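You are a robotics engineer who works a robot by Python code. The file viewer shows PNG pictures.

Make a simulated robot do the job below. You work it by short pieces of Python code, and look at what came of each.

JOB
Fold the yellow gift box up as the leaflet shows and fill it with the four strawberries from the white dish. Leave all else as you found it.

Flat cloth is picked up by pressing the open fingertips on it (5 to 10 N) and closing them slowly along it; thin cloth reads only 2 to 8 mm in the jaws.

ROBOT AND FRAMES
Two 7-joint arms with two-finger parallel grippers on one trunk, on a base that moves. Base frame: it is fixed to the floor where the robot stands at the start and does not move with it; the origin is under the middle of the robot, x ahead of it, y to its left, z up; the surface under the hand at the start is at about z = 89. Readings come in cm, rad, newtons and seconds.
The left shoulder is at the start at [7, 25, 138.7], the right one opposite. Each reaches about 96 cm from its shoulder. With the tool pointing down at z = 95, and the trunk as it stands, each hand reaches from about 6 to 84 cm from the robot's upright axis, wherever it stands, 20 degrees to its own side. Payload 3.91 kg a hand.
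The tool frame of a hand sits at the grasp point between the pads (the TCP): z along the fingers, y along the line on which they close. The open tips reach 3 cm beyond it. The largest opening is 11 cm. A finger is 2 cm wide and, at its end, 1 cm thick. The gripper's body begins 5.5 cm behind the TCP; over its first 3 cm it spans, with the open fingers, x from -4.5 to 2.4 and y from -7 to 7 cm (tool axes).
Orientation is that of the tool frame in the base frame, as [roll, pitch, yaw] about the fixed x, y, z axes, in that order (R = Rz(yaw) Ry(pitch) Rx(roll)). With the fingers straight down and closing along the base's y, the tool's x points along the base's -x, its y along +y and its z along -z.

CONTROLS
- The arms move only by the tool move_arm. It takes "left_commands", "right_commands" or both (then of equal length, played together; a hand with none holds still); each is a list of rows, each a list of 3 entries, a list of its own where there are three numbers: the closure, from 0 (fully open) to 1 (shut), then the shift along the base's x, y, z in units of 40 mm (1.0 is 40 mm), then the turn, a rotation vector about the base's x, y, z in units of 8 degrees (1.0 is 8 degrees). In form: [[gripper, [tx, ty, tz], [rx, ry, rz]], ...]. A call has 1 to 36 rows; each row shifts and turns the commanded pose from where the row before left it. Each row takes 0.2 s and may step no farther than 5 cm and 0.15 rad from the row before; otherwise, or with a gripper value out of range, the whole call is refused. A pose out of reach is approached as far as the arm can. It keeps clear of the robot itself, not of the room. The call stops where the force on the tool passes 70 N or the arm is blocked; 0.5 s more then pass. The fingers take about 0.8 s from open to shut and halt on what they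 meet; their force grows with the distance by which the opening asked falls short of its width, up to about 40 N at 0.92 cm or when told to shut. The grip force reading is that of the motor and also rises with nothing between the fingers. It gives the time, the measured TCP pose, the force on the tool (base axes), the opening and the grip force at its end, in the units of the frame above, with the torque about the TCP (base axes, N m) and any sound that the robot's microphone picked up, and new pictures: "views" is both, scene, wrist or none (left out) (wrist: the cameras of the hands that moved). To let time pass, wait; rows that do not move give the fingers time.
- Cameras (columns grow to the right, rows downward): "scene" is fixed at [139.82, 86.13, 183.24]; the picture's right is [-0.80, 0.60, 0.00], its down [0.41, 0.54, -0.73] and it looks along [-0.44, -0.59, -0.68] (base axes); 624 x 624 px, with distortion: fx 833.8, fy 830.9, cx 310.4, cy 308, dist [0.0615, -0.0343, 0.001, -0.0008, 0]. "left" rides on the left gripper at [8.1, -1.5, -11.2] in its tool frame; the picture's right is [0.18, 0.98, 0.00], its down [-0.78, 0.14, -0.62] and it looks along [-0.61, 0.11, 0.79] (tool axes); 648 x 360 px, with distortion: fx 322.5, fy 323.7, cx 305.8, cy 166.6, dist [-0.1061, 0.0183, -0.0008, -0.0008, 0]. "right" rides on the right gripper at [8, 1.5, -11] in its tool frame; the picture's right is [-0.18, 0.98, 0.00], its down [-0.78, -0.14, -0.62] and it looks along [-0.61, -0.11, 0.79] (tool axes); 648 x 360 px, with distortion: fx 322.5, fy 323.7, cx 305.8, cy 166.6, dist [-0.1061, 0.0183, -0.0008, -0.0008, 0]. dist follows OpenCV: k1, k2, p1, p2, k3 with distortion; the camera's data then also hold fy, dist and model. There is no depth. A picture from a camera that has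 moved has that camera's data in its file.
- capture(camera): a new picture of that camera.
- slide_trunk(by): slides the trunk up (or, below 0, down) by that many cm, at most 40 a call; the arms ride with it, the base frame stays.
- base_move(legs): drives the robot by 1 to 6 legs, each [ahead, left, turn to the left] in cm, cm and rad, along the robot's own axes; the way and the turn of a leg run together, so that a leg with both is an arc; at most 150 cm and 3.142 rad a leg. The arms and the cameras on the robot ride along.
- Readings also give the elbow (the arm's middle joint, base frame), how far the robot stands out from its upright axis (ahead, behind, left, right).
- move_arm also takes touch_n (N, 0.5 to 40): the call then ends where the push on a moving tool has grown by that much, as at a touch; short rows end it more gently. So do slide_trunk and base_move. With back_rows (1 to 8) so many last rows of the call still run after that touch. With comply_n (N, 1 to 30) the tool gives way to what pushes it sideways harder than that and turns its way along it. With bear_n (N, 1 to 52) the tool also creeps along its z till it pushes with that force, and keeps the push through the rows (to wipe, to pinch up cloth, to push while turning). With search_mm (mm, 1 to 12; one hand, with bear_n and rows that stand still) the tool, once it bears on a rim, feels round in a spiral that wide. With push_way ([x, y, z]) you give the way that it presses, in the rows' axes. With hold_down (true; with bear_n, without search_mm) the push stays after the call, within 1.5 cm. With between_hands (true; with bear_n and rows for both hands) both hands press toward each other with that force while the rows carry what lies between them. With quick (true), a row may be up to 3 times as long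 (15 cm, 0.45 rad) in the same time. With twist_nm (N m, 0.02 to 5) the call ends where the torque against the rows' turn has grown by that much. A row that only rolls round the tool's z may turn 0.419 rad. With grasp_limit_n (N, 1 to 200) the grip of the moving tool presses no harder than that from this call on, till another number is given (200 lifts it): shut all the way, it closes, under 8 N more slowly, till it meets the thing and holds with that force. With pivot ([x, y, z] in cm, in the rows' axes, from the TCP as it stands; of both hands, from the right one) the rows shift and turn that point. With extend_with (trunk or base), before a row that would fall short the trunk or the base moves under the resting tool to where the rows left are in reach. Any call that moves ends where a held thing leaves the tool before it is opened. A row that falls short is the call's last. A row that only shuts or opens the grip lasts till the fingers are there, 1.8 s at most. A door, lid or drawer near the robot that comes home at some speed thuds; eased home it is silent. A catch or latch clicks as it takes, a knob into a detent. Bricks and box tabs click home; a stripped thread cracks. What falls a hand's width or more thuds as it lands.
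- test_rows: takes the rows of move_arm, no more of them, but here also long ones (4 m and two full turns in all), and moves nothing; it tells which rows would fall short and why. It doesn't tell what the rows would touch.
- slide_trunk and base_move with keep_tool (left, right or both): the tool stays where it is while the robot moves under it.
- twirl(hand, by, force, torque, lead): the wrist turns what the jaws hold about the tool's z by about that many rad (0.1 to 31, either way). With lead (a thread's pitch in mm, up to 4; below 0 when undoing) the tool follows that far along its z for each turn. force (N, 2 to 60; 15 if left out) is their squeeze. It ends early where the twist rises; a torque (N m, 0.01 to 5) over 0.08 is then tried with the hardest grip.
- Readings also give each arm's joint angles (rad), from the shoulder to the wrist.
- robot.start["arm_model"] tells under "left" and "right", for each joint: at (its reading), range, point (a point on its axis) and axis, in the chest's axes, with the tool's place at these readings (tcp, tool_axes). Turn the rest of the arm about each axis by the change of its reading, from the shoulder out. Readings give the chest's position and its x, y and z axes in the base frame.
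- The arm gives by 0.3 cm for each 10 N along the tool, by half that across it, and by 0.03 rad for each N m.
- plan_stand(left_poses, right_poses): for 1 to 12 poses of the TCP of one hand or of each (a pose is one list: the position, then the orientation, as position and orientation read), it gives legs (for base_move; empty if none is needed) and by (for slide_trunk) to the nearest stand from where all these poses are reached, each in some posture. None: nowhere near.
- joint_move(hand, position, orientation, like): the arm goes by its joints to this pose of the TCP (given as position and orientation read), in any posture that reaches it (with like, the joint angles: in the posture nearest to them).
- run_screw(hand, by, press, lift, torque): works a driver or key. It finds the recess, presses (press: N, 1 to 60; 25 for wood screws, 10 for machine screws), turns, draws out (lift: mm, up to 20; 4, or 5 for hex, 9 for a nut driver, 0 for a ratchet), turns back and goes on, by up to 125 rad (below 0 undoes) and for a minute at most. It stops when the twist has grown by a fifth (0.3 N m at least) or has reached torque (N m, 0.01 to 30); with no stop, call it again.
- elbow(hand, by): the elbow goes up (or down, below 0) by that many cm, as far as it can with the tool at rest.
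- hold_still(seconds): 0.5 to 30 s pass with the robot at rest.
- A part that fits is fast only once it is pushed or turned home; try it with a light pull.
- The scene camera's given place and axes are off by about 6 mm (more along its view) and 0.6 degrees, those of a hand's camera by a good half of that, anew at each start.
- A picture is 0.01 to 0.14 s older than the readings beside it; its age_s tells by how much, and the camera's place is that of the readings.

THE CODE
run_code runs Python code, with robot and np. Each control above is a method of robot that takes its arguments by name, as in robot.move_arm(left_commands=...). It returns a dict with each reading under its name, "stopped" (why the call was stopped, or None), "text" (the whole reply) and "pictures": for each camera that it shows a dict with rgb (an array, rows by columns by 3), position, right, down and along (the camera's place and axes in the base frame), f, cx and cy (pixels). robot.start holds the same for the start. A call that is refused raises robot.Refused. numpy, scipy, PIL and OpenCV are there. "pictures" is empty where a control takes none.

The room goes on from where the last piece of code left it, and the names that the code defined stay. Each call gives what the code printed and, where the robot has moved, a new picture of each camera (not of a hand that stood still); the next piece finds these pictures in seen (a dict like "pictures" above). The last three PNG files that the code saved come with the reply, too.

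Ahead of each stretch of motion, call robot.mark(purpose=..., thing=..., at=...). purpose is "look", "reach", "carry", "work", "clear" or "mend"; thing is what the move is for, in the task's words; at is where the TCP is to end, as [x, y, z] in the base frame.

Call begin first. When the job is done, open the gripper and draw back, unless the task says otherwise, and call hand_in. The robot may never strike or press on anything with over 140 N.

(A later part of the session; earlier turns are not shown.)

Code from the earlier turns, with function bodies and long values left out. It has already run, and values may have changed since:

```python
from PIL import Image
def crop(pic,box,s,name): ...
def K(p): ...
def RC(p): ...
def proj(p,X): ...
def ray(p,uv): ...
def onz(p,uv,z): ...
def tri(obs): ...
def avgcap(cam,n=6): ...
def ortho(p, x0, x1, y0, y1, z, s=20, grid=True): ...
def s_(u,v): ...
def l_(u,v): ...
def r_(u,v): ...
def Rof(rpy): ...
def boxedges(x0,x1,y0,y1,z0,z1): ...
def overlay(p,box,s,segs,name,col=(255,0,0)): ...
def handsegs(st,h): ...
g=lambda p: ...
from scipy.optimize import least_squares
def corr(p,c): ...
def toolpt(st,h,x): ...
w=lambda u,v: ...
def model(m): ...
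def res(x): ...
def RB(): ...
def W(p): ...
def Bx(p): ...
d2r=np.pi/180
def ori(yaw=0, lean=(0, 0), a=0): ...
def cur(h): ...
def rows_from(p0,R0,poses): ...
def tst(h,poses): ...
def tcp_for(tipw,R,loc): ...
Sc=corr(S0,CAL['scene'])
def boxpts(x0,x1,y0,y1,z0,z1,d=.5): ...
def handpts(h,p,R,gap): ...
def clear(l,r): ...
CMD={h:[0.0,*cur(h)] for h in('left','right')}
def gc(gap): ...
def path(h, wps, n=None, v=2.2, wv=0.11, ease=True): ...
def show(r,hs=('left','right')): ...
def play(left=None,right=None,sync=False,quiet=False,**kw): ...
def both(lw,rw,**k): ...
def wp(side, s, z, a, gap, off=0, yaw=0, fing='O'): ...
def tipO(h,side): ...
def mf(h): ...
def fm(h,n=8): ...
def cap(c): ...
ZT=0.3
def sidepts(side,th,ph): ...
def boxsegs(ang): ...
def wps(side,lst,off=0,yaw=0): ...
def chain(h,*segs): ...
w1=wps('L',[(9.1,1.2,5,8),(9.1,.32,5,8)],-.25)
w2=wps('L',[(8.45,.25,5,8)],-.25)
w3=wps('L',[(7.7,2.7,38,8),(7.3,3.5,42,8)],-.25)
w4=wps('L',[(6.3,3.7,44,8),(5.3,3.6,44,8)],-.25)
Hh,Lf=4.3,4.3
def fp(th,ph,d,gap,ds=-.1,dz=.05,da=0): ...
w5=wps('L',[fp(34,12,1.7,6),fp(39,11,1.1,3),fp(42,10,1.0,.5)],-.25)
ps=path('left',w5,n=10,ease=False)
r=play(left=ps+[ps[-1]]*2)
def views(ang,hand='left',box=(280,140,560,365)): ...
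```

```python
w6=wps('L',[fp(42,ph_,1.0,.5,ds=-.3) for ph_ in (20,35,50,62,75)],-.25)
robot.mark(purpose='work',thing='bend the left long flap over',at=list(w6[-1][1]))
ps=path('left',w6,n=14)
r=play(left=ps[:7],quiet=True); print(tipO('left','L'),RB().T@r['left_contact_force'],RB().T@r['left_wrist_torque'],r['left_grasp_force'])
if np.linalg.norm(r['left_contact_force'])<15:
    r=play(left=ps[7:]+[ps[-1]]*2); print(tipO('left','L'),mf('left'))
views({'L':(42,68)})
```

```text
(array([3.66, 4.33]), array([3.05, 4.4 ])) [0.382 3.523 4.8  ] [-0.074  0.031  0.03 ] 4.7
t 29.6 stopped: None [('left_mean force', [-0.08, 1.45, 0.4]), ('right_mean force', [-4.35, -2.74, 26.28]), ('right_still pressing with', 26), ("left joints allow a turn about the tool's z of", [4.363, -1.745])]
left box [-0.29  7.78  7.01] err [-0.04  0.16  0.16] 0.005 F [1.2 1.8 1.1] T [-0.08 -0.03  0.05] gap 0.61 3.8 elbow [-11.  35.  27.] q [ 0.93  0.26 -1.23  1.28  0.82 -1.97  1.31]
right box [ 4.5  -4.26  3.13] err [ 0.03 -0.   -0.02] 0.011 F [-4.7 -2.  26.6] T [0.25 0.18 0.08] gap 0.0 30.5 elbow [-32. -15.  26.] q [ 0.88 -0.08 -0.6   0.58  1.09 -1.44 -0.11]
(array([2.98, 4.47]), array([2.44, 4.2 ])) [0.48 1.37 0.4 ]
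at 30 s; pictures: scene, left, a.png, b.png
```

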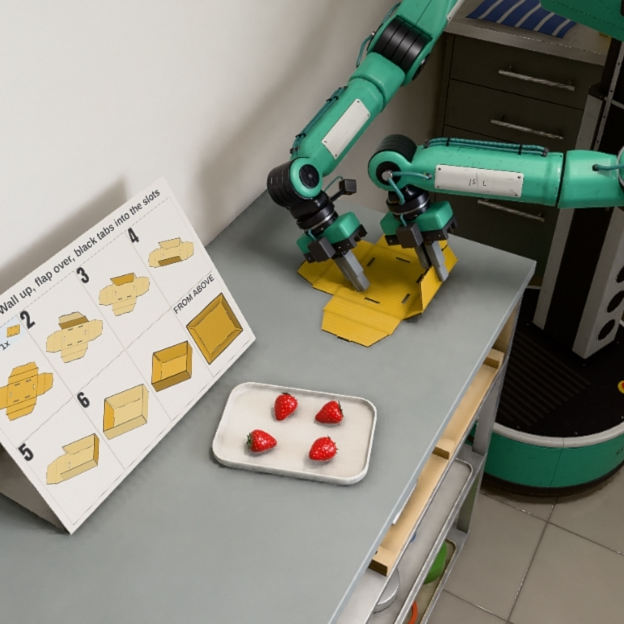

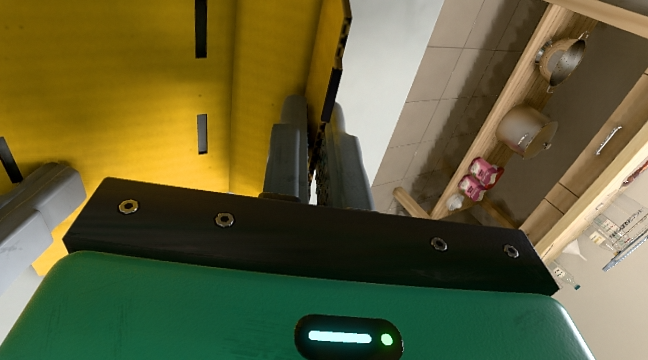

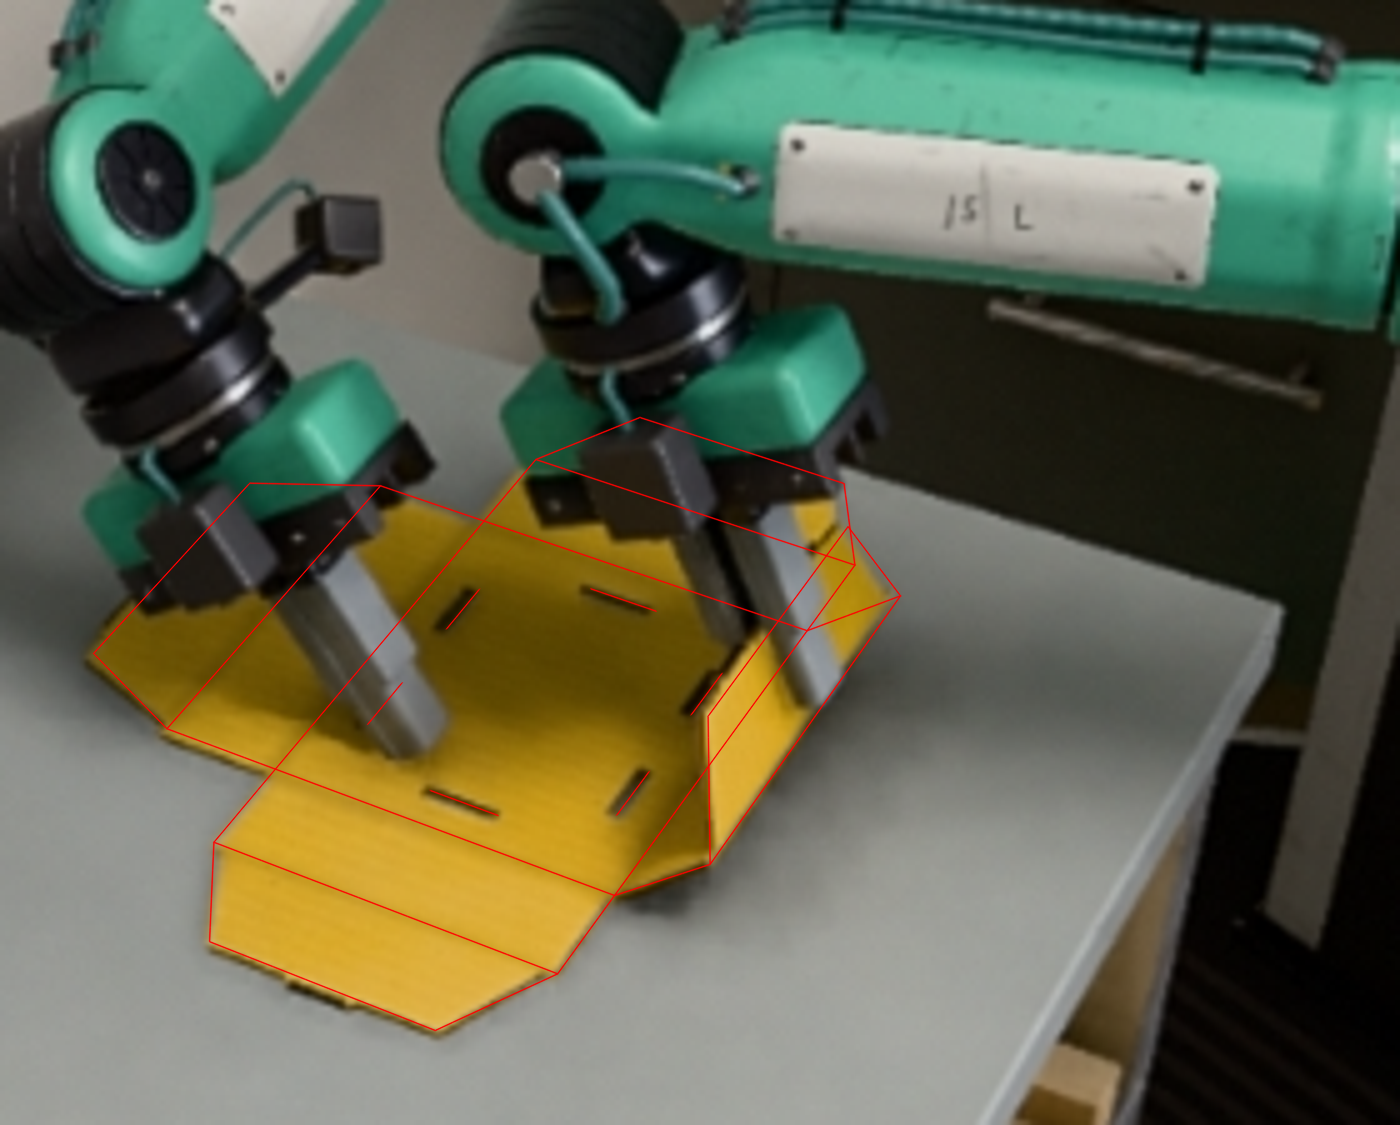

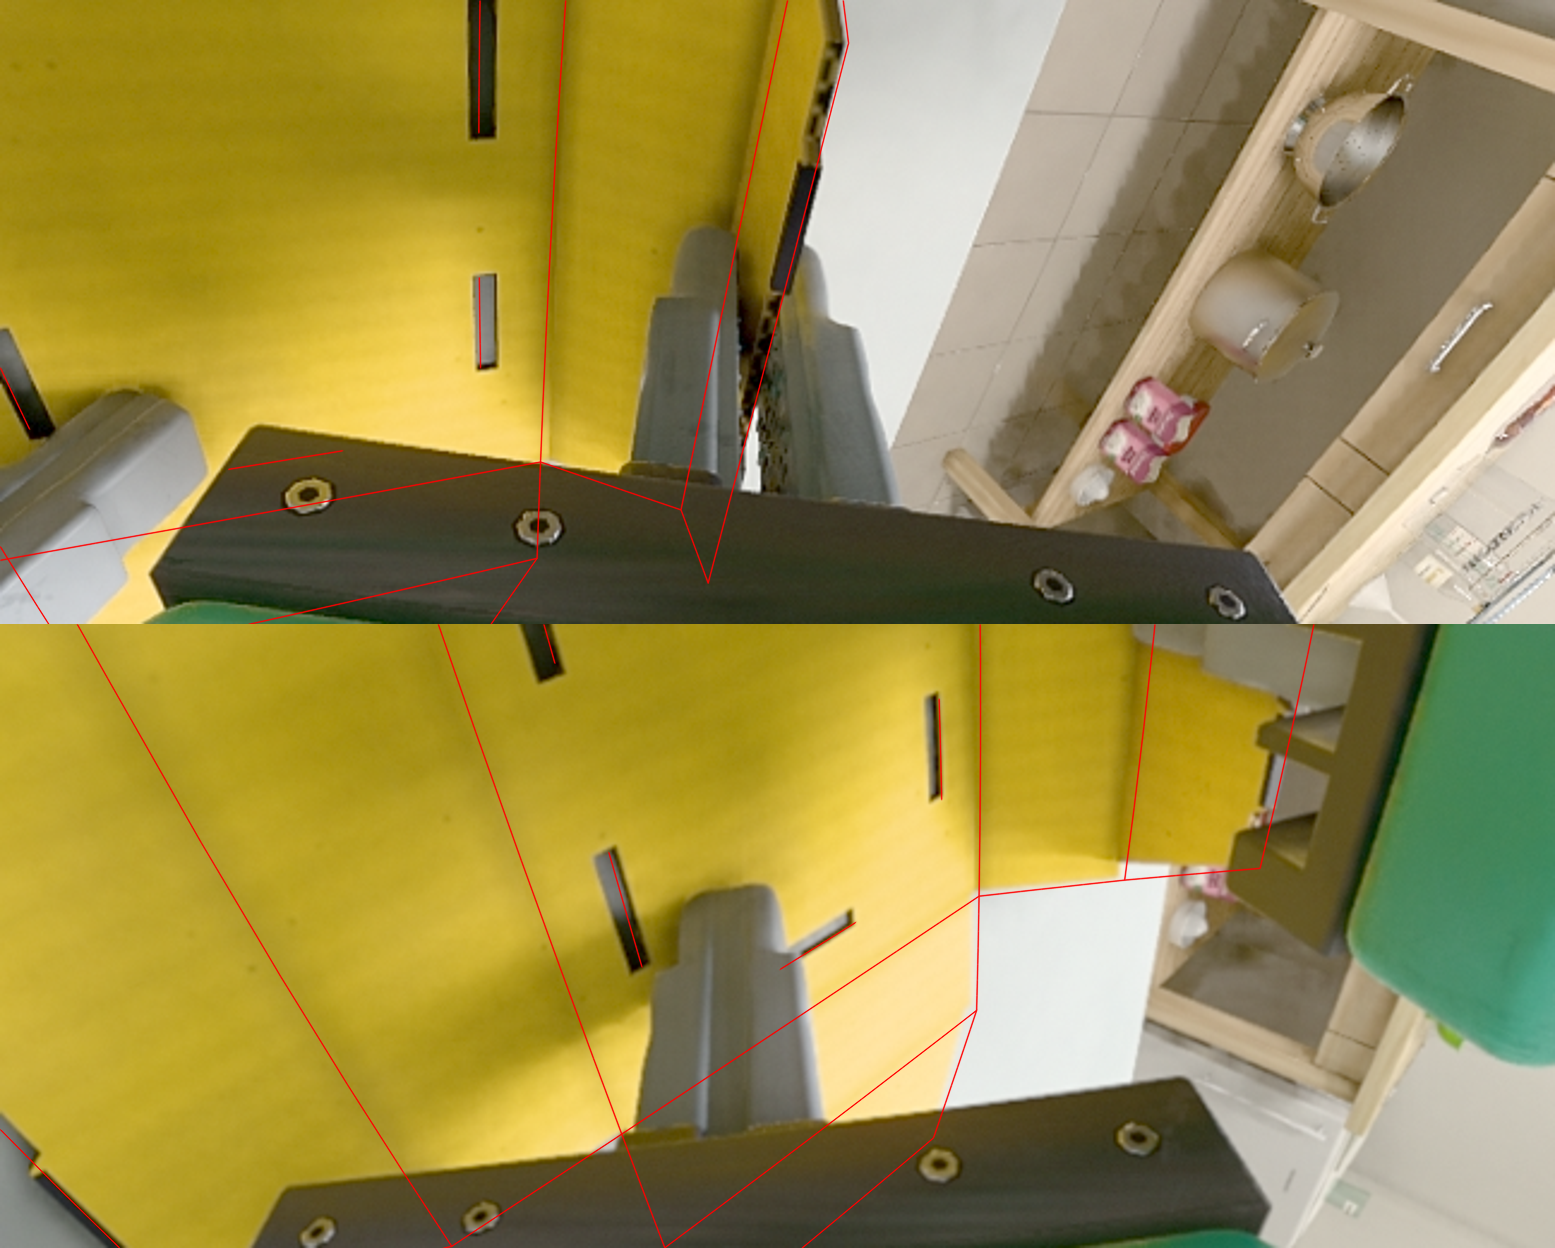

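```python
RAISE=[(3.25,4.2,-20,2.2),(3.85,3.3,-8,4.5),(3.85,2.3,5,6.5),(3.3,1.9,17,7),(1.95,2.7,27,7),(0.85,3.45,32,7),(0.0,3.65,35,6.5),(-.75,3.65,37,6)]
w7=wps('L',RAISE,-.25)
print([round(clear((p,R,a[3]),(*cur('right'),0)),1) for a,(g_,p,R) in zip(RAISE,w7)])
robot.mark(purpose='work',thing='fold up the left long wall of the yellow gift box',at=list(w7[-1][1]))
ps=path('left',w7,v=.7,wv=.1,ease=False); print(len(ps))
r=play(left=ps[:7],quiet=True); print(tipO('left','L'),RB().T@r['left_contact_force'])
overlay(cap('scene'),(330,190,500,350),6,boxsegs({'L':(42,73)}),'c.png')
r=play(left=ps[7:]+[ps[-1]]*2); print(tipO('left','L'),mf('left'))
views({'L':(100,60)})
```

```text
[np.float64(3.2), np.float64(4.6), np.float64(5.4), np.float64(5.4), np.float64(5.4), np.float64(5.0), np.float64(4.8), np.float64(4.7)]
13
(array([3.87, 2.08]), array([-2.88,  3.42])) [0.537 1.293 1.1  ]
t 33.3 stopped: None [('left_mean force', [-0.61, 4.89, -0.07]), ('right_mean force', [-3.87, -4.48, 26.84]), ('right_still pressing with', 26), ("left joints allow a turn about the tool's z of", [4.189, -2.443])]
left box [-0.15  5.39  7.79] err [ 0.1   0.31 -0.06] 0.01 F [ 0.7  4.9 -0.8] T [ 0.22 -0.    0.  ] gap 6.07 2.0 elbow [-16.  50.  23.] q [ 0.61  0.58 -0.9   1.64  1.09 -1.05  1.09]
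right box [ 4.51 -4.26  3.13] err [ 0.04  0.   -0.02] 0.009 F [-5.5 -2.4 25.7] T [0.24 0.18 0.1 ] gap 0.0 30.6 elbow [-32. -15.  26.] q [ 0.88 -0.08 -0.6   0.58  1.09 -1.44 -0.11]
(array([-0.37,  3.57]), array([-5.25,  7.18])) [ 1.31  4.75 -0.07]
at 33 s; pictures: scene, left, c.png, a.png, b.png
```

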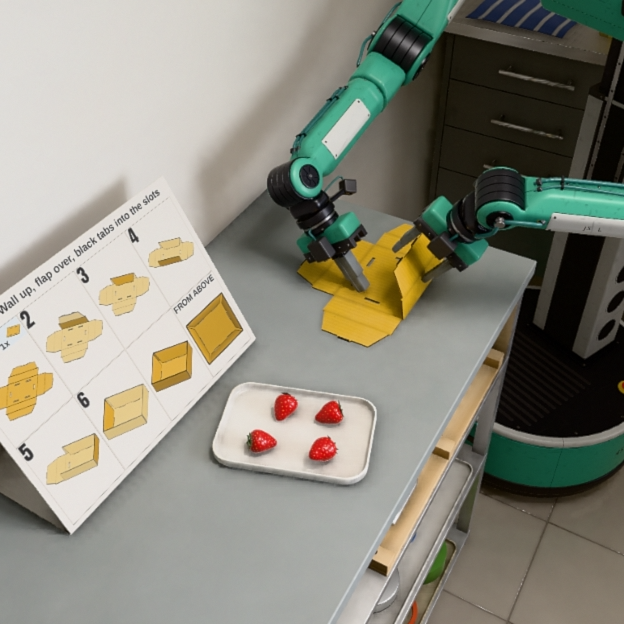

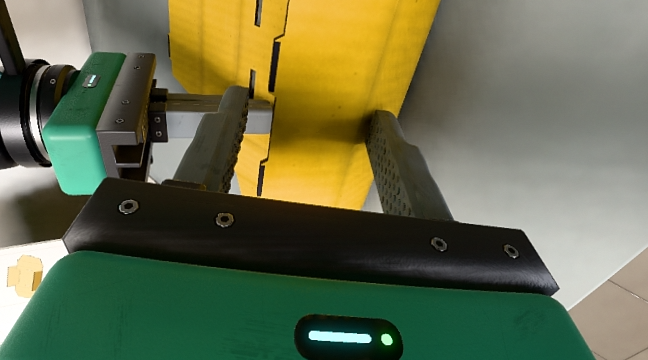

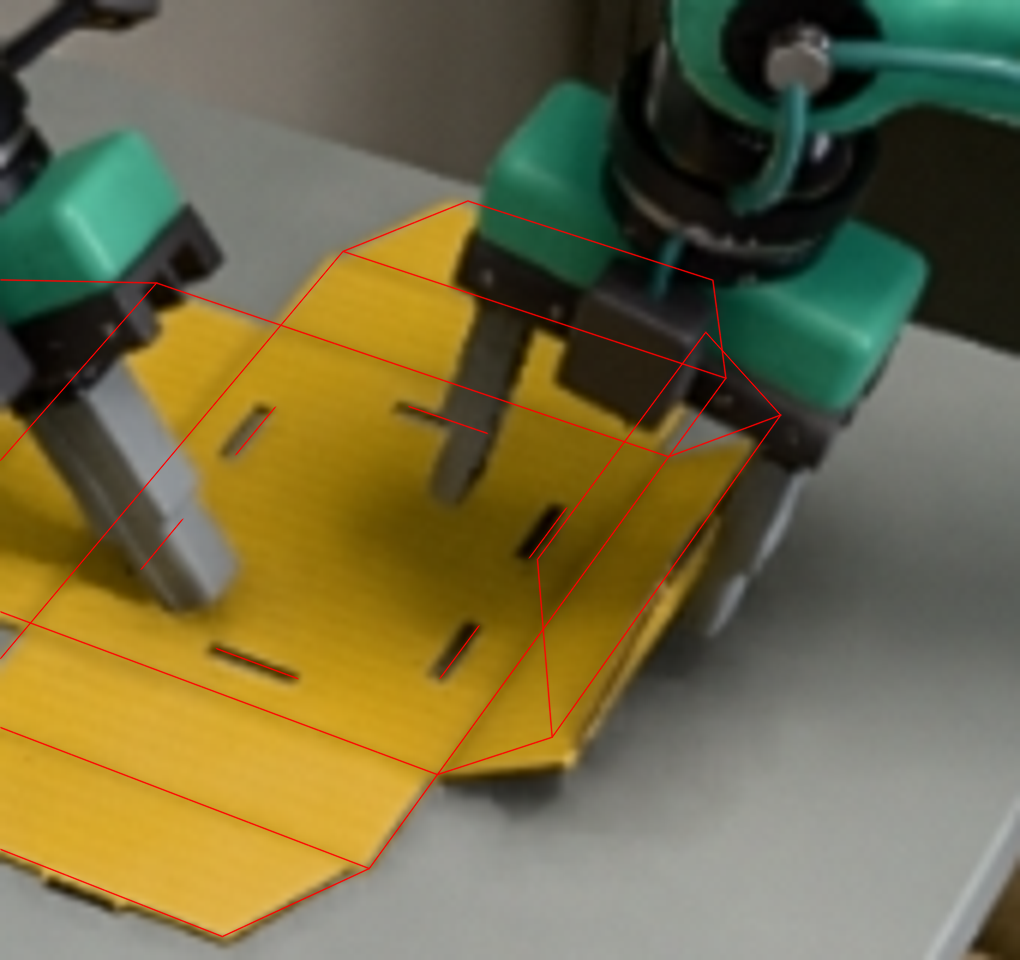

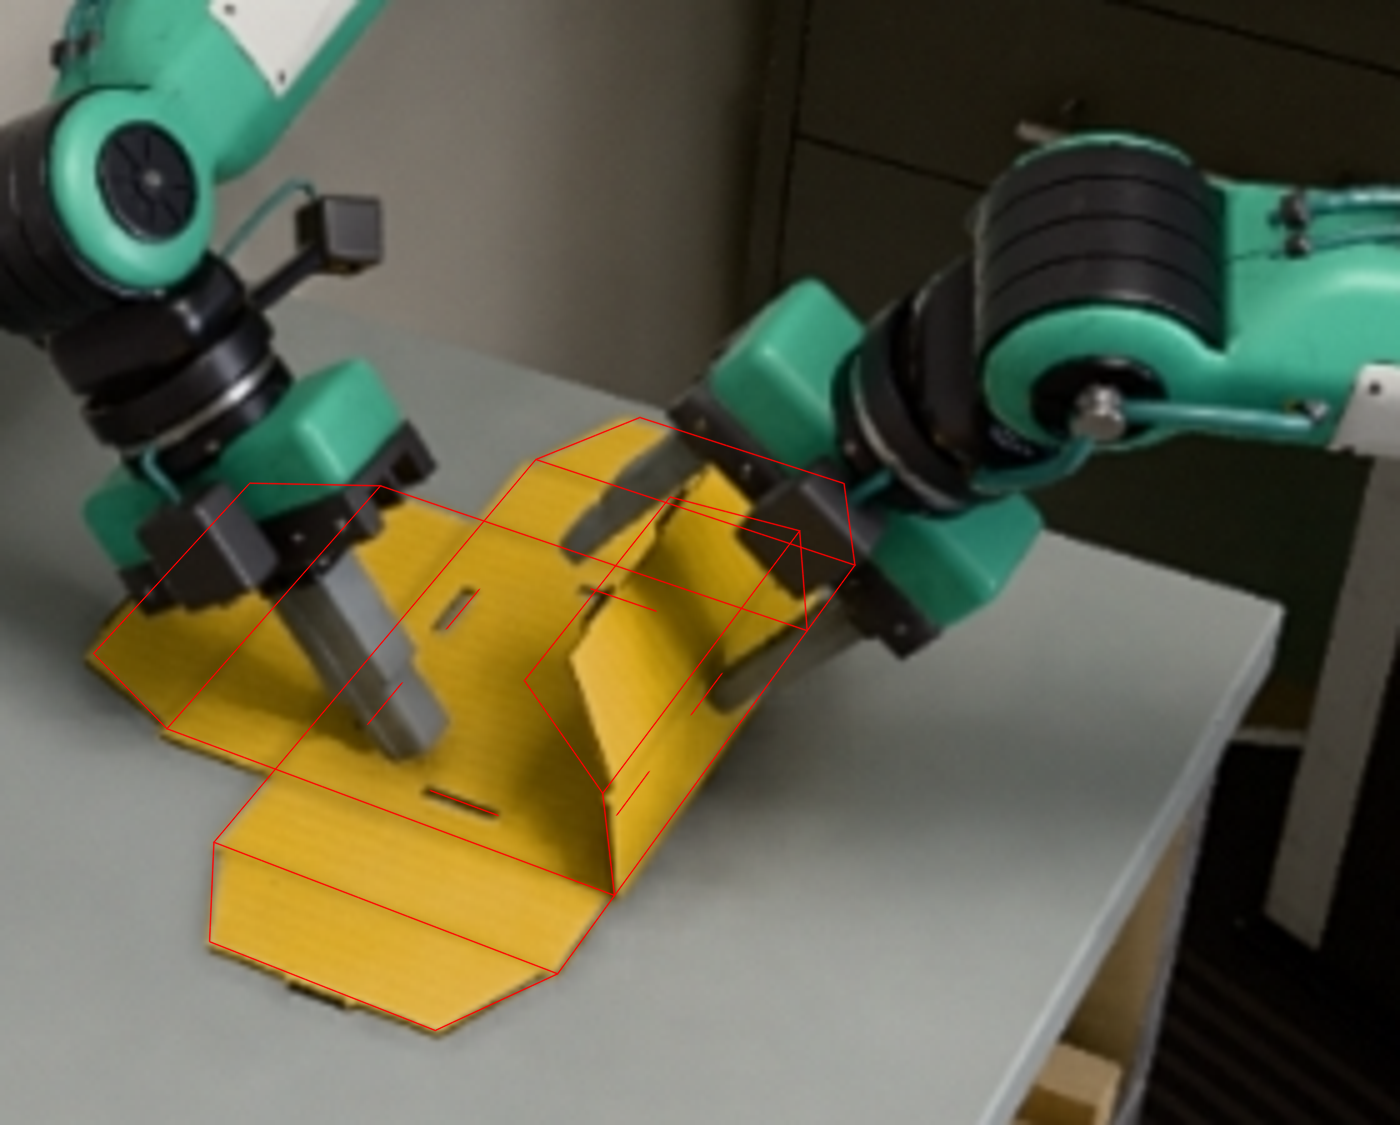

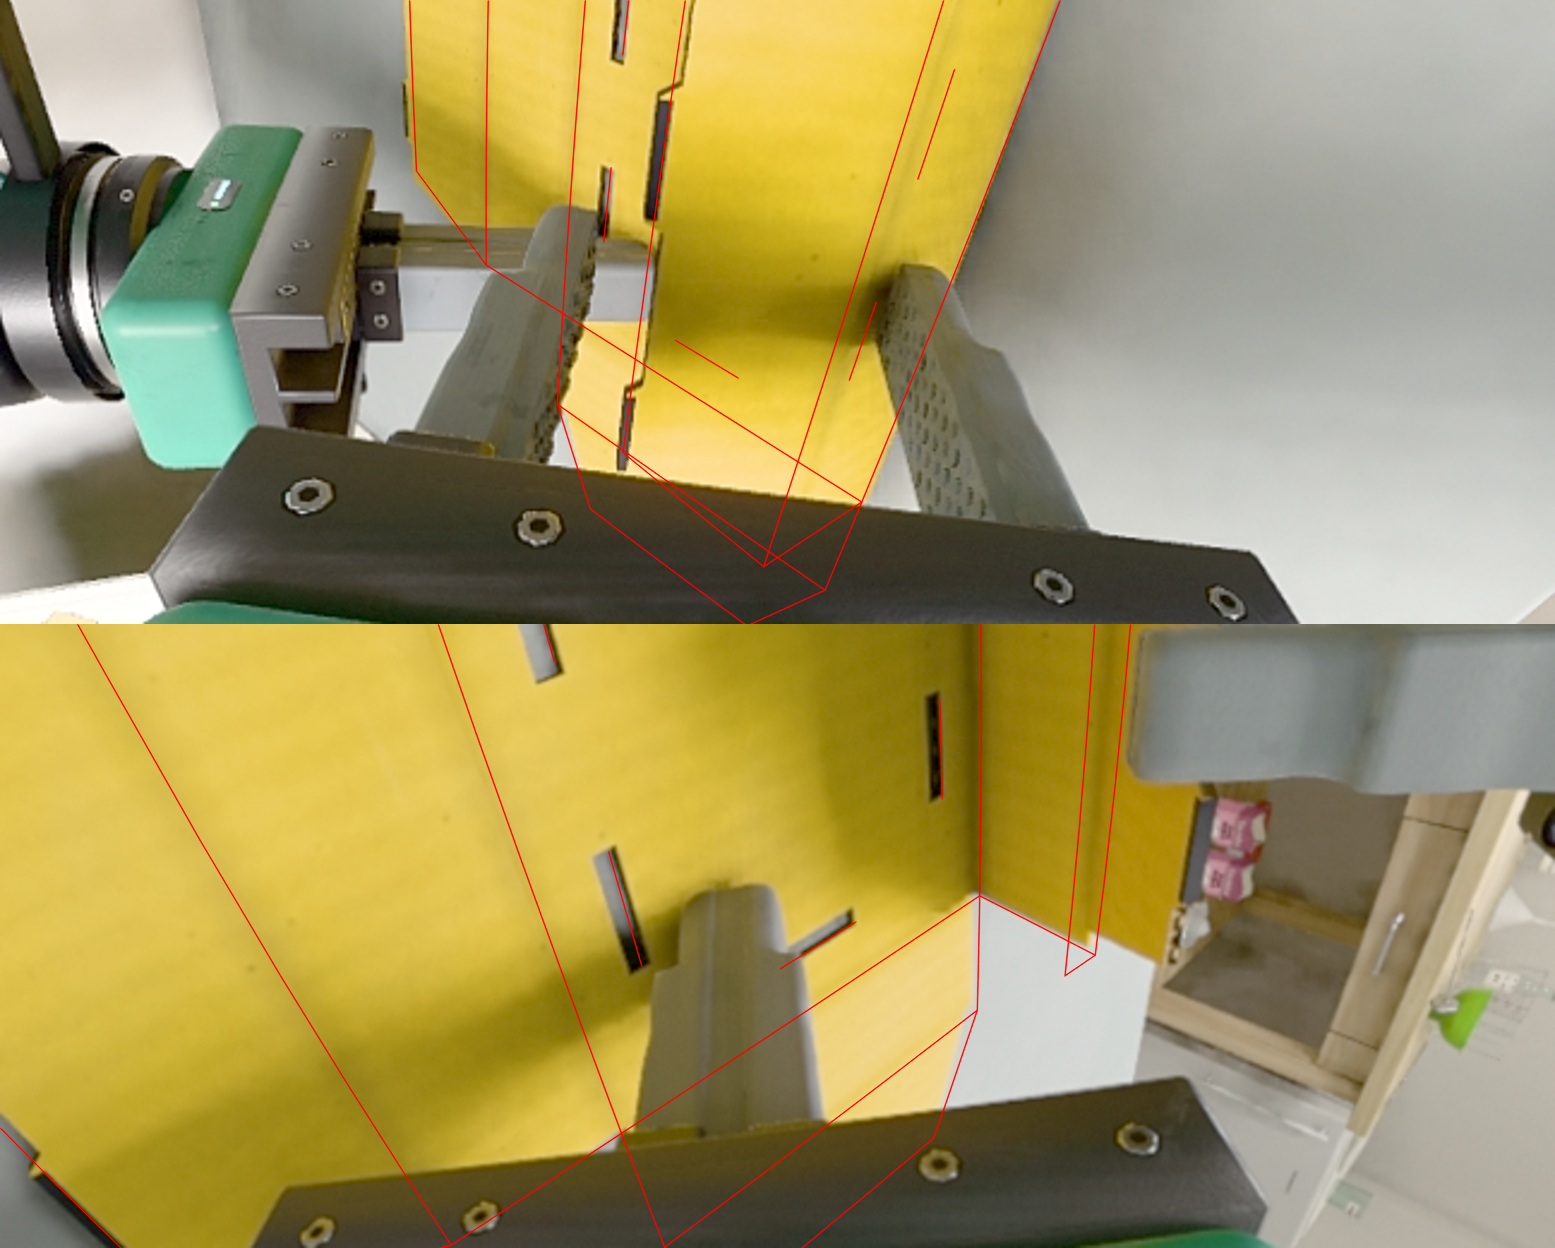

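```python
def fitang(side,p,obs,x0=(90,40)):
    f=lambda x:np.concatenate([proj(p,sidepts(side,*x)[i])-uv for i,uv in obs])
    s=least_squares(f,x0); return s.x.round(1),s.fun.round(1)
def a_(u,v,o=(280,140),s=5): return np.array([o[0]+(u+.5)/s-.5,o[1]+(v+.5)/s-.5])
print(fitang('L',Sc,[(3,a_(569,657)),(2,a_(706,467)),(4,a_(604,792))]))
print(fitang('L',Sc,[(3,a_(632,647,(330,190),6)),(4,a_(566,760,(330,190),6))]))
```

```text
(array([98. , 33.5]), array([-1. , -1. ,  0.7,  0.1,  0.5,  0.4]))
(array([22.7, 59. ]), array([ 2. , -4.2,  1.3,  3.2]))
at 33 s; pictures: none, as the robot has not moved
```

```python
def pp(th,ph,r,d,ds=-.25,dz=.05,t=.22,ex=0):
    a=th*d2r; ps=(th+ph)*d2r
    O=np.array([r*np.cos(a)+(t+ex)*np.sin(a),ZT+r*np.sin(a)-(t+ex)*np.cos(a)])
    I=np.array([Hh*np.cos(a)+d*np.cos(ps)+t*np.sin(ps),ZT+Hh*np.sin(a)+d*np.sin(ps)-t*np.cos(ps)])
    D=I-O; return (O[0]+ds,O[1]+dz,np.degrees(np.arctan2(D[1],-D[0])),np.linalg.norm(D))
OVER=[(-.72,3.65,57,5.9),(-.7,3.65,63,4.7),pp(99,45,3.3,3.7),pp(97,65,3.3,3.65),pp(94,85,3.2,3.6),pp(91,105,2.9,3.55),pp(88,122,2.3,3.5),pp(87,138,1.65,3.5)]
print(np.round(OVER,2))
w8=wps('L',OVER,-.25)
print([round(clear((p,R,a[3]),(*cur('right'),0)),1) for a,(g_,p,R) in zip(OVER,w8)])
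robot.mark(purpose='work',thing='fold the left long flap over into the box',at=list(w8[-1][1]))
ps=chain('left',(w8[:1],dict(n=4,ease=False)),(w8[1:2],dict(n=3,ease=False)),(w8[2:5],dict(n=8,ease=False)))
r=play(left=ps,quiet=True); print(tipO('left','L'),RB().T@r['left_contact_force'],r['left_grasp_force'])
views({'L':(94,85)})
```

```text
[[-0.72  3.65 57.    5.9 ]
 [-0.7   3.65 63.    4.7 ]
 [-0.55  3.64 45.6   4.63]
 [-0.43  3.65 31.6   4.4 ]
 [-0.25  3.56 19.32  4.12]
 [-0.08  3.25  9.6   3.77]
 [ 0.05  2.64  7.73  3.32]
 [ 0.06  1.99  7.12  2.73]]
[np.float64(5.6), np.float64(6.9), np.float64(6.3), np.float64(5.6), np.float64(5.2), np.float64(4.2), np.float64(3.9), np.float64(3.9)]
(array([-0.22,  3.82]), array([-4.1 ,  5.21])) [ 0.924 -1.684  4.2  ] 1.5
at 37 s; pictures: scene, left, a.png, b.png
```

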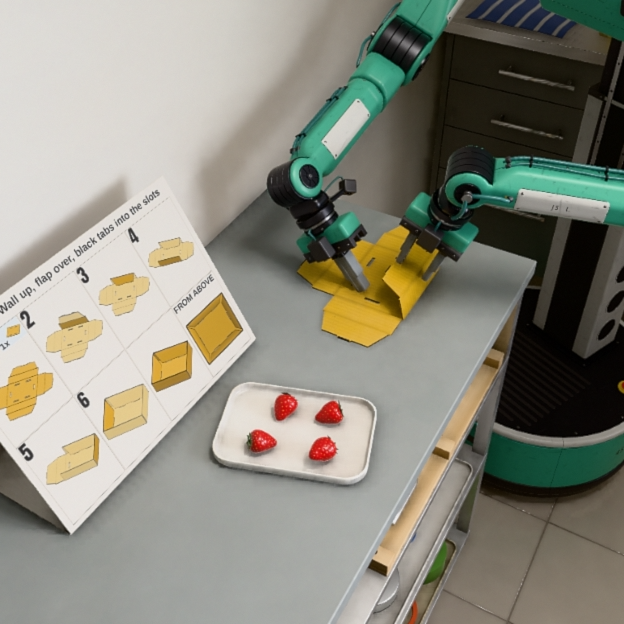

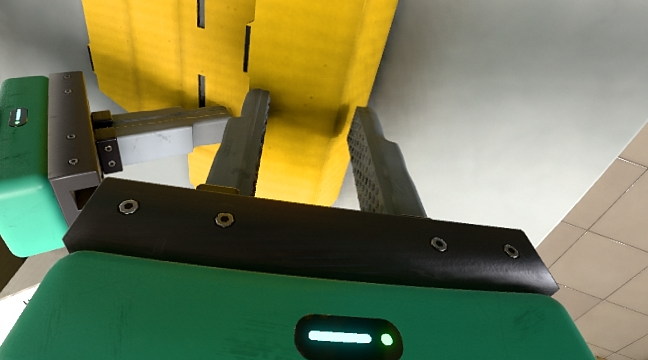

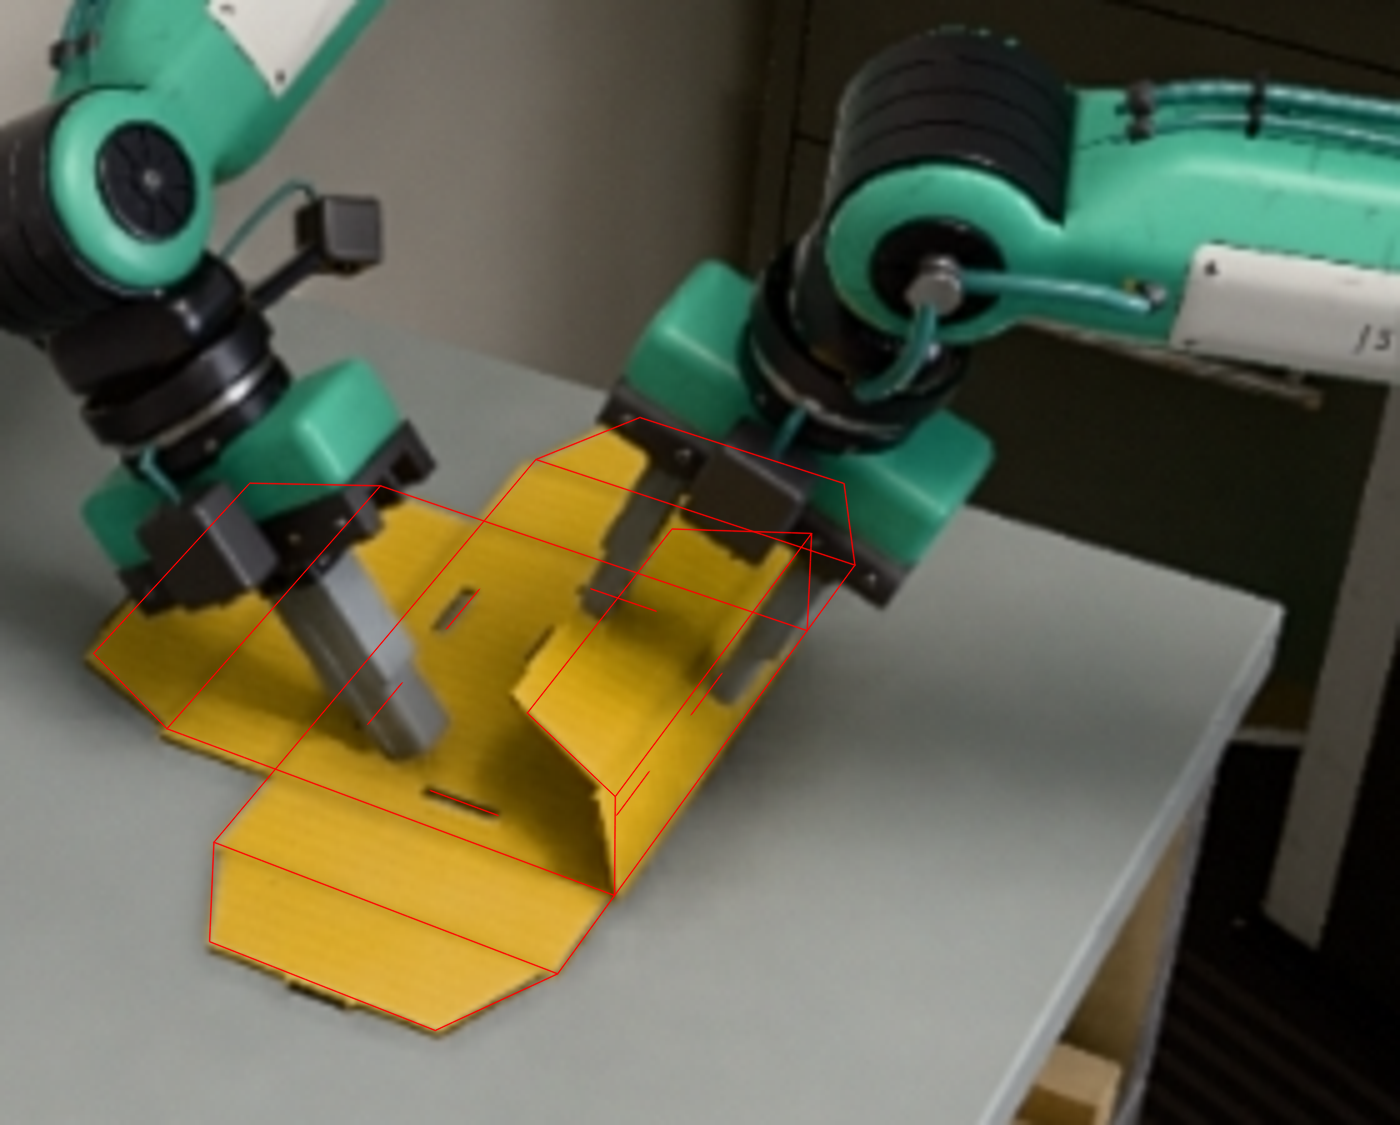

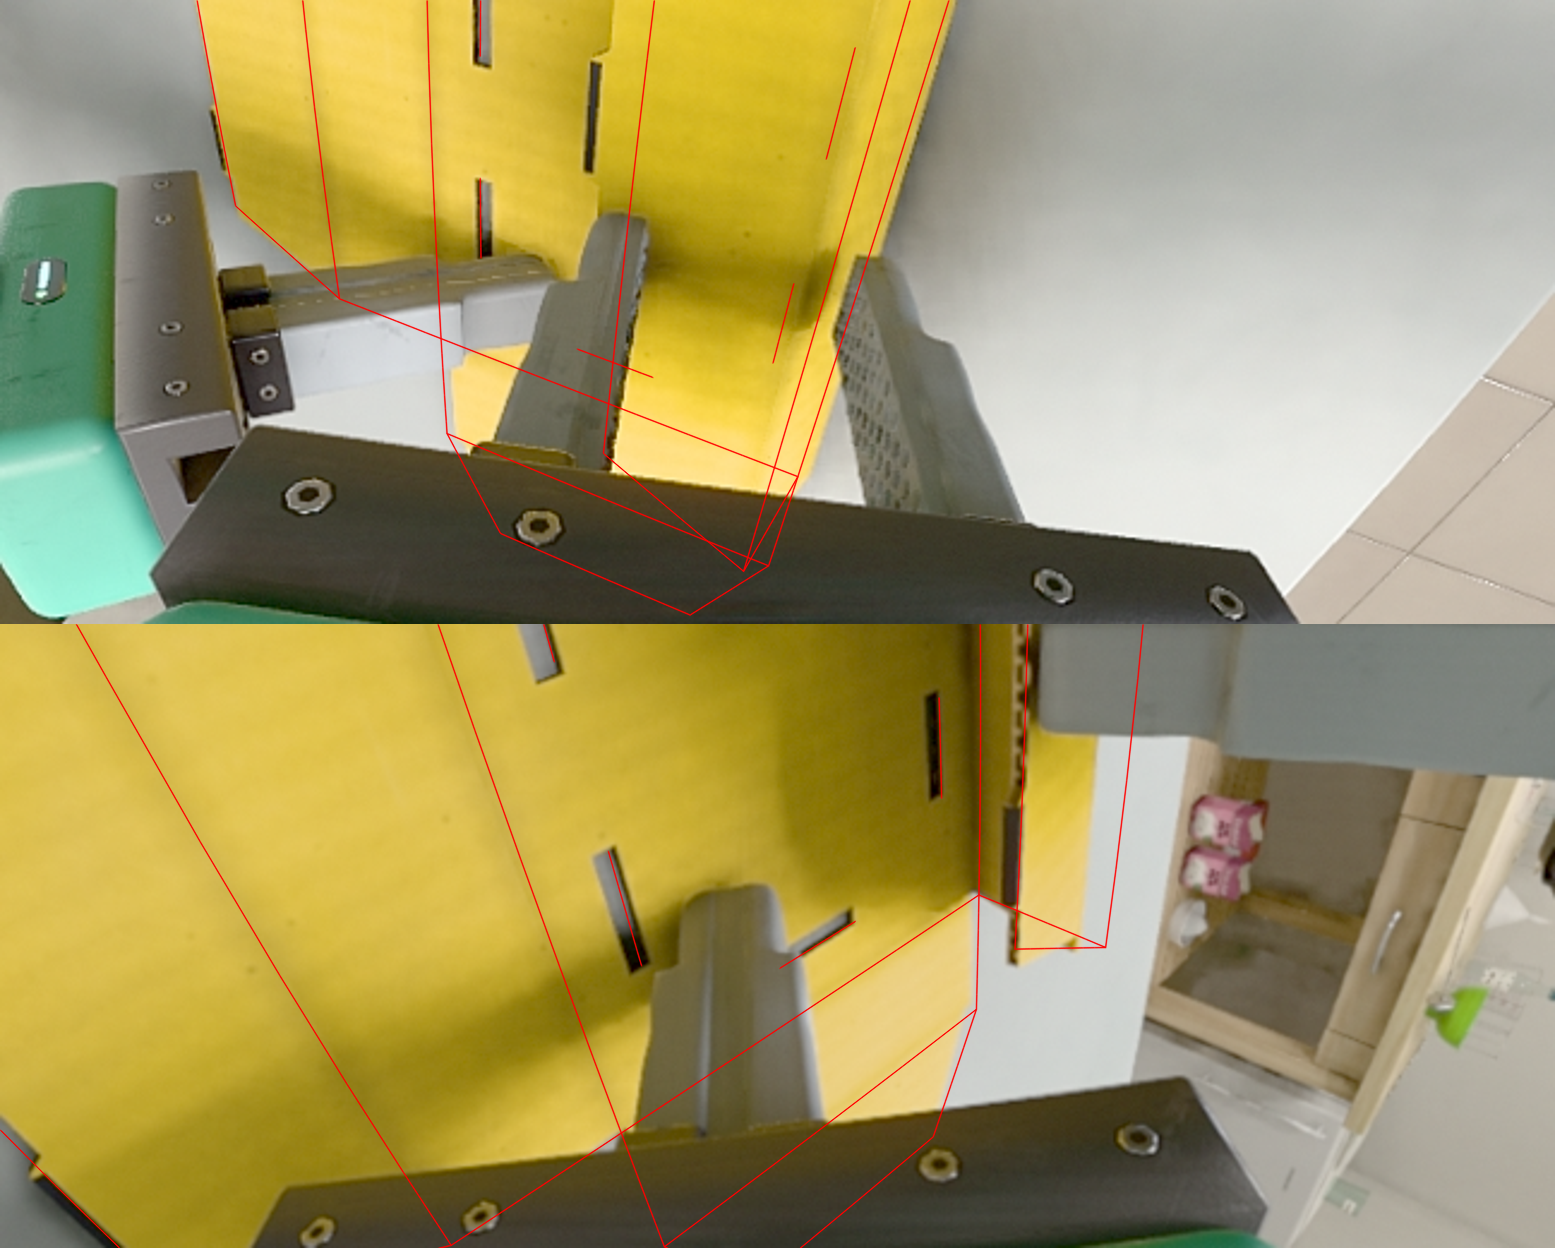

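```python
k=dict(ds=-.05,dz=-.1)
w9=wps('L',[pp(91,105,2.9,3.5,**k),pp(88,122,2.3,3.45,**k),pp(86,138,1.6,3.45,**k),pp(86,148,1.3,3.45,**k)],-.25)
robot.mark(purpose='work',thing='fold the left long flap over into the box',at=list(w9[-1][1]))
ps=path('left',w9,n=10,ease=False)
r=play(left=ps+[ps[-1]]*2); print(tipO('left','L'),mf('left'))
views({'L':(86,148)})
crop(g(cap('right')),(300,0,500,160),6,'c.png');
```

```text
t 39.3 stopped: None [('left_mean force', [0.28, -0.82, 4.14]), ('right_mean force', [-3.38, -3.08, 26.17]), ('right_still pressing with', 26), ("left joints allow a turn about the tool's z of", [4.363, -2.443])]
left box [-0.37  6.1   4.91] err [-0.12  0.06  0.29] 0.003 F [-0.6 -0.6  4.2] T [-0.08  0.04  0.02] gap 2.28 1.5 elbow [-13.  44.  25.] q [ 0.78  0.47 -1.09  1.52  0.93 -1.43  1.26]
right box [ 4.52 -4.25  3.13] err [ 0.06  0.01 -0.02] 0.011 F [-4.3 -1.8 25.9] T [0.26 0.15 0.05] gap 0.0 31.0 elbow [-32. -15.  26.] q [ 0.88 -0.08 -0.6   0.58  1.09 -1.44 -0.11]
(array([0.34, 1.77]), array([-1.91,  2.12])) [-0.06 -0.86  4.14]
at 39 s; pictures: scene, left, a.png, b.png, c.png
```

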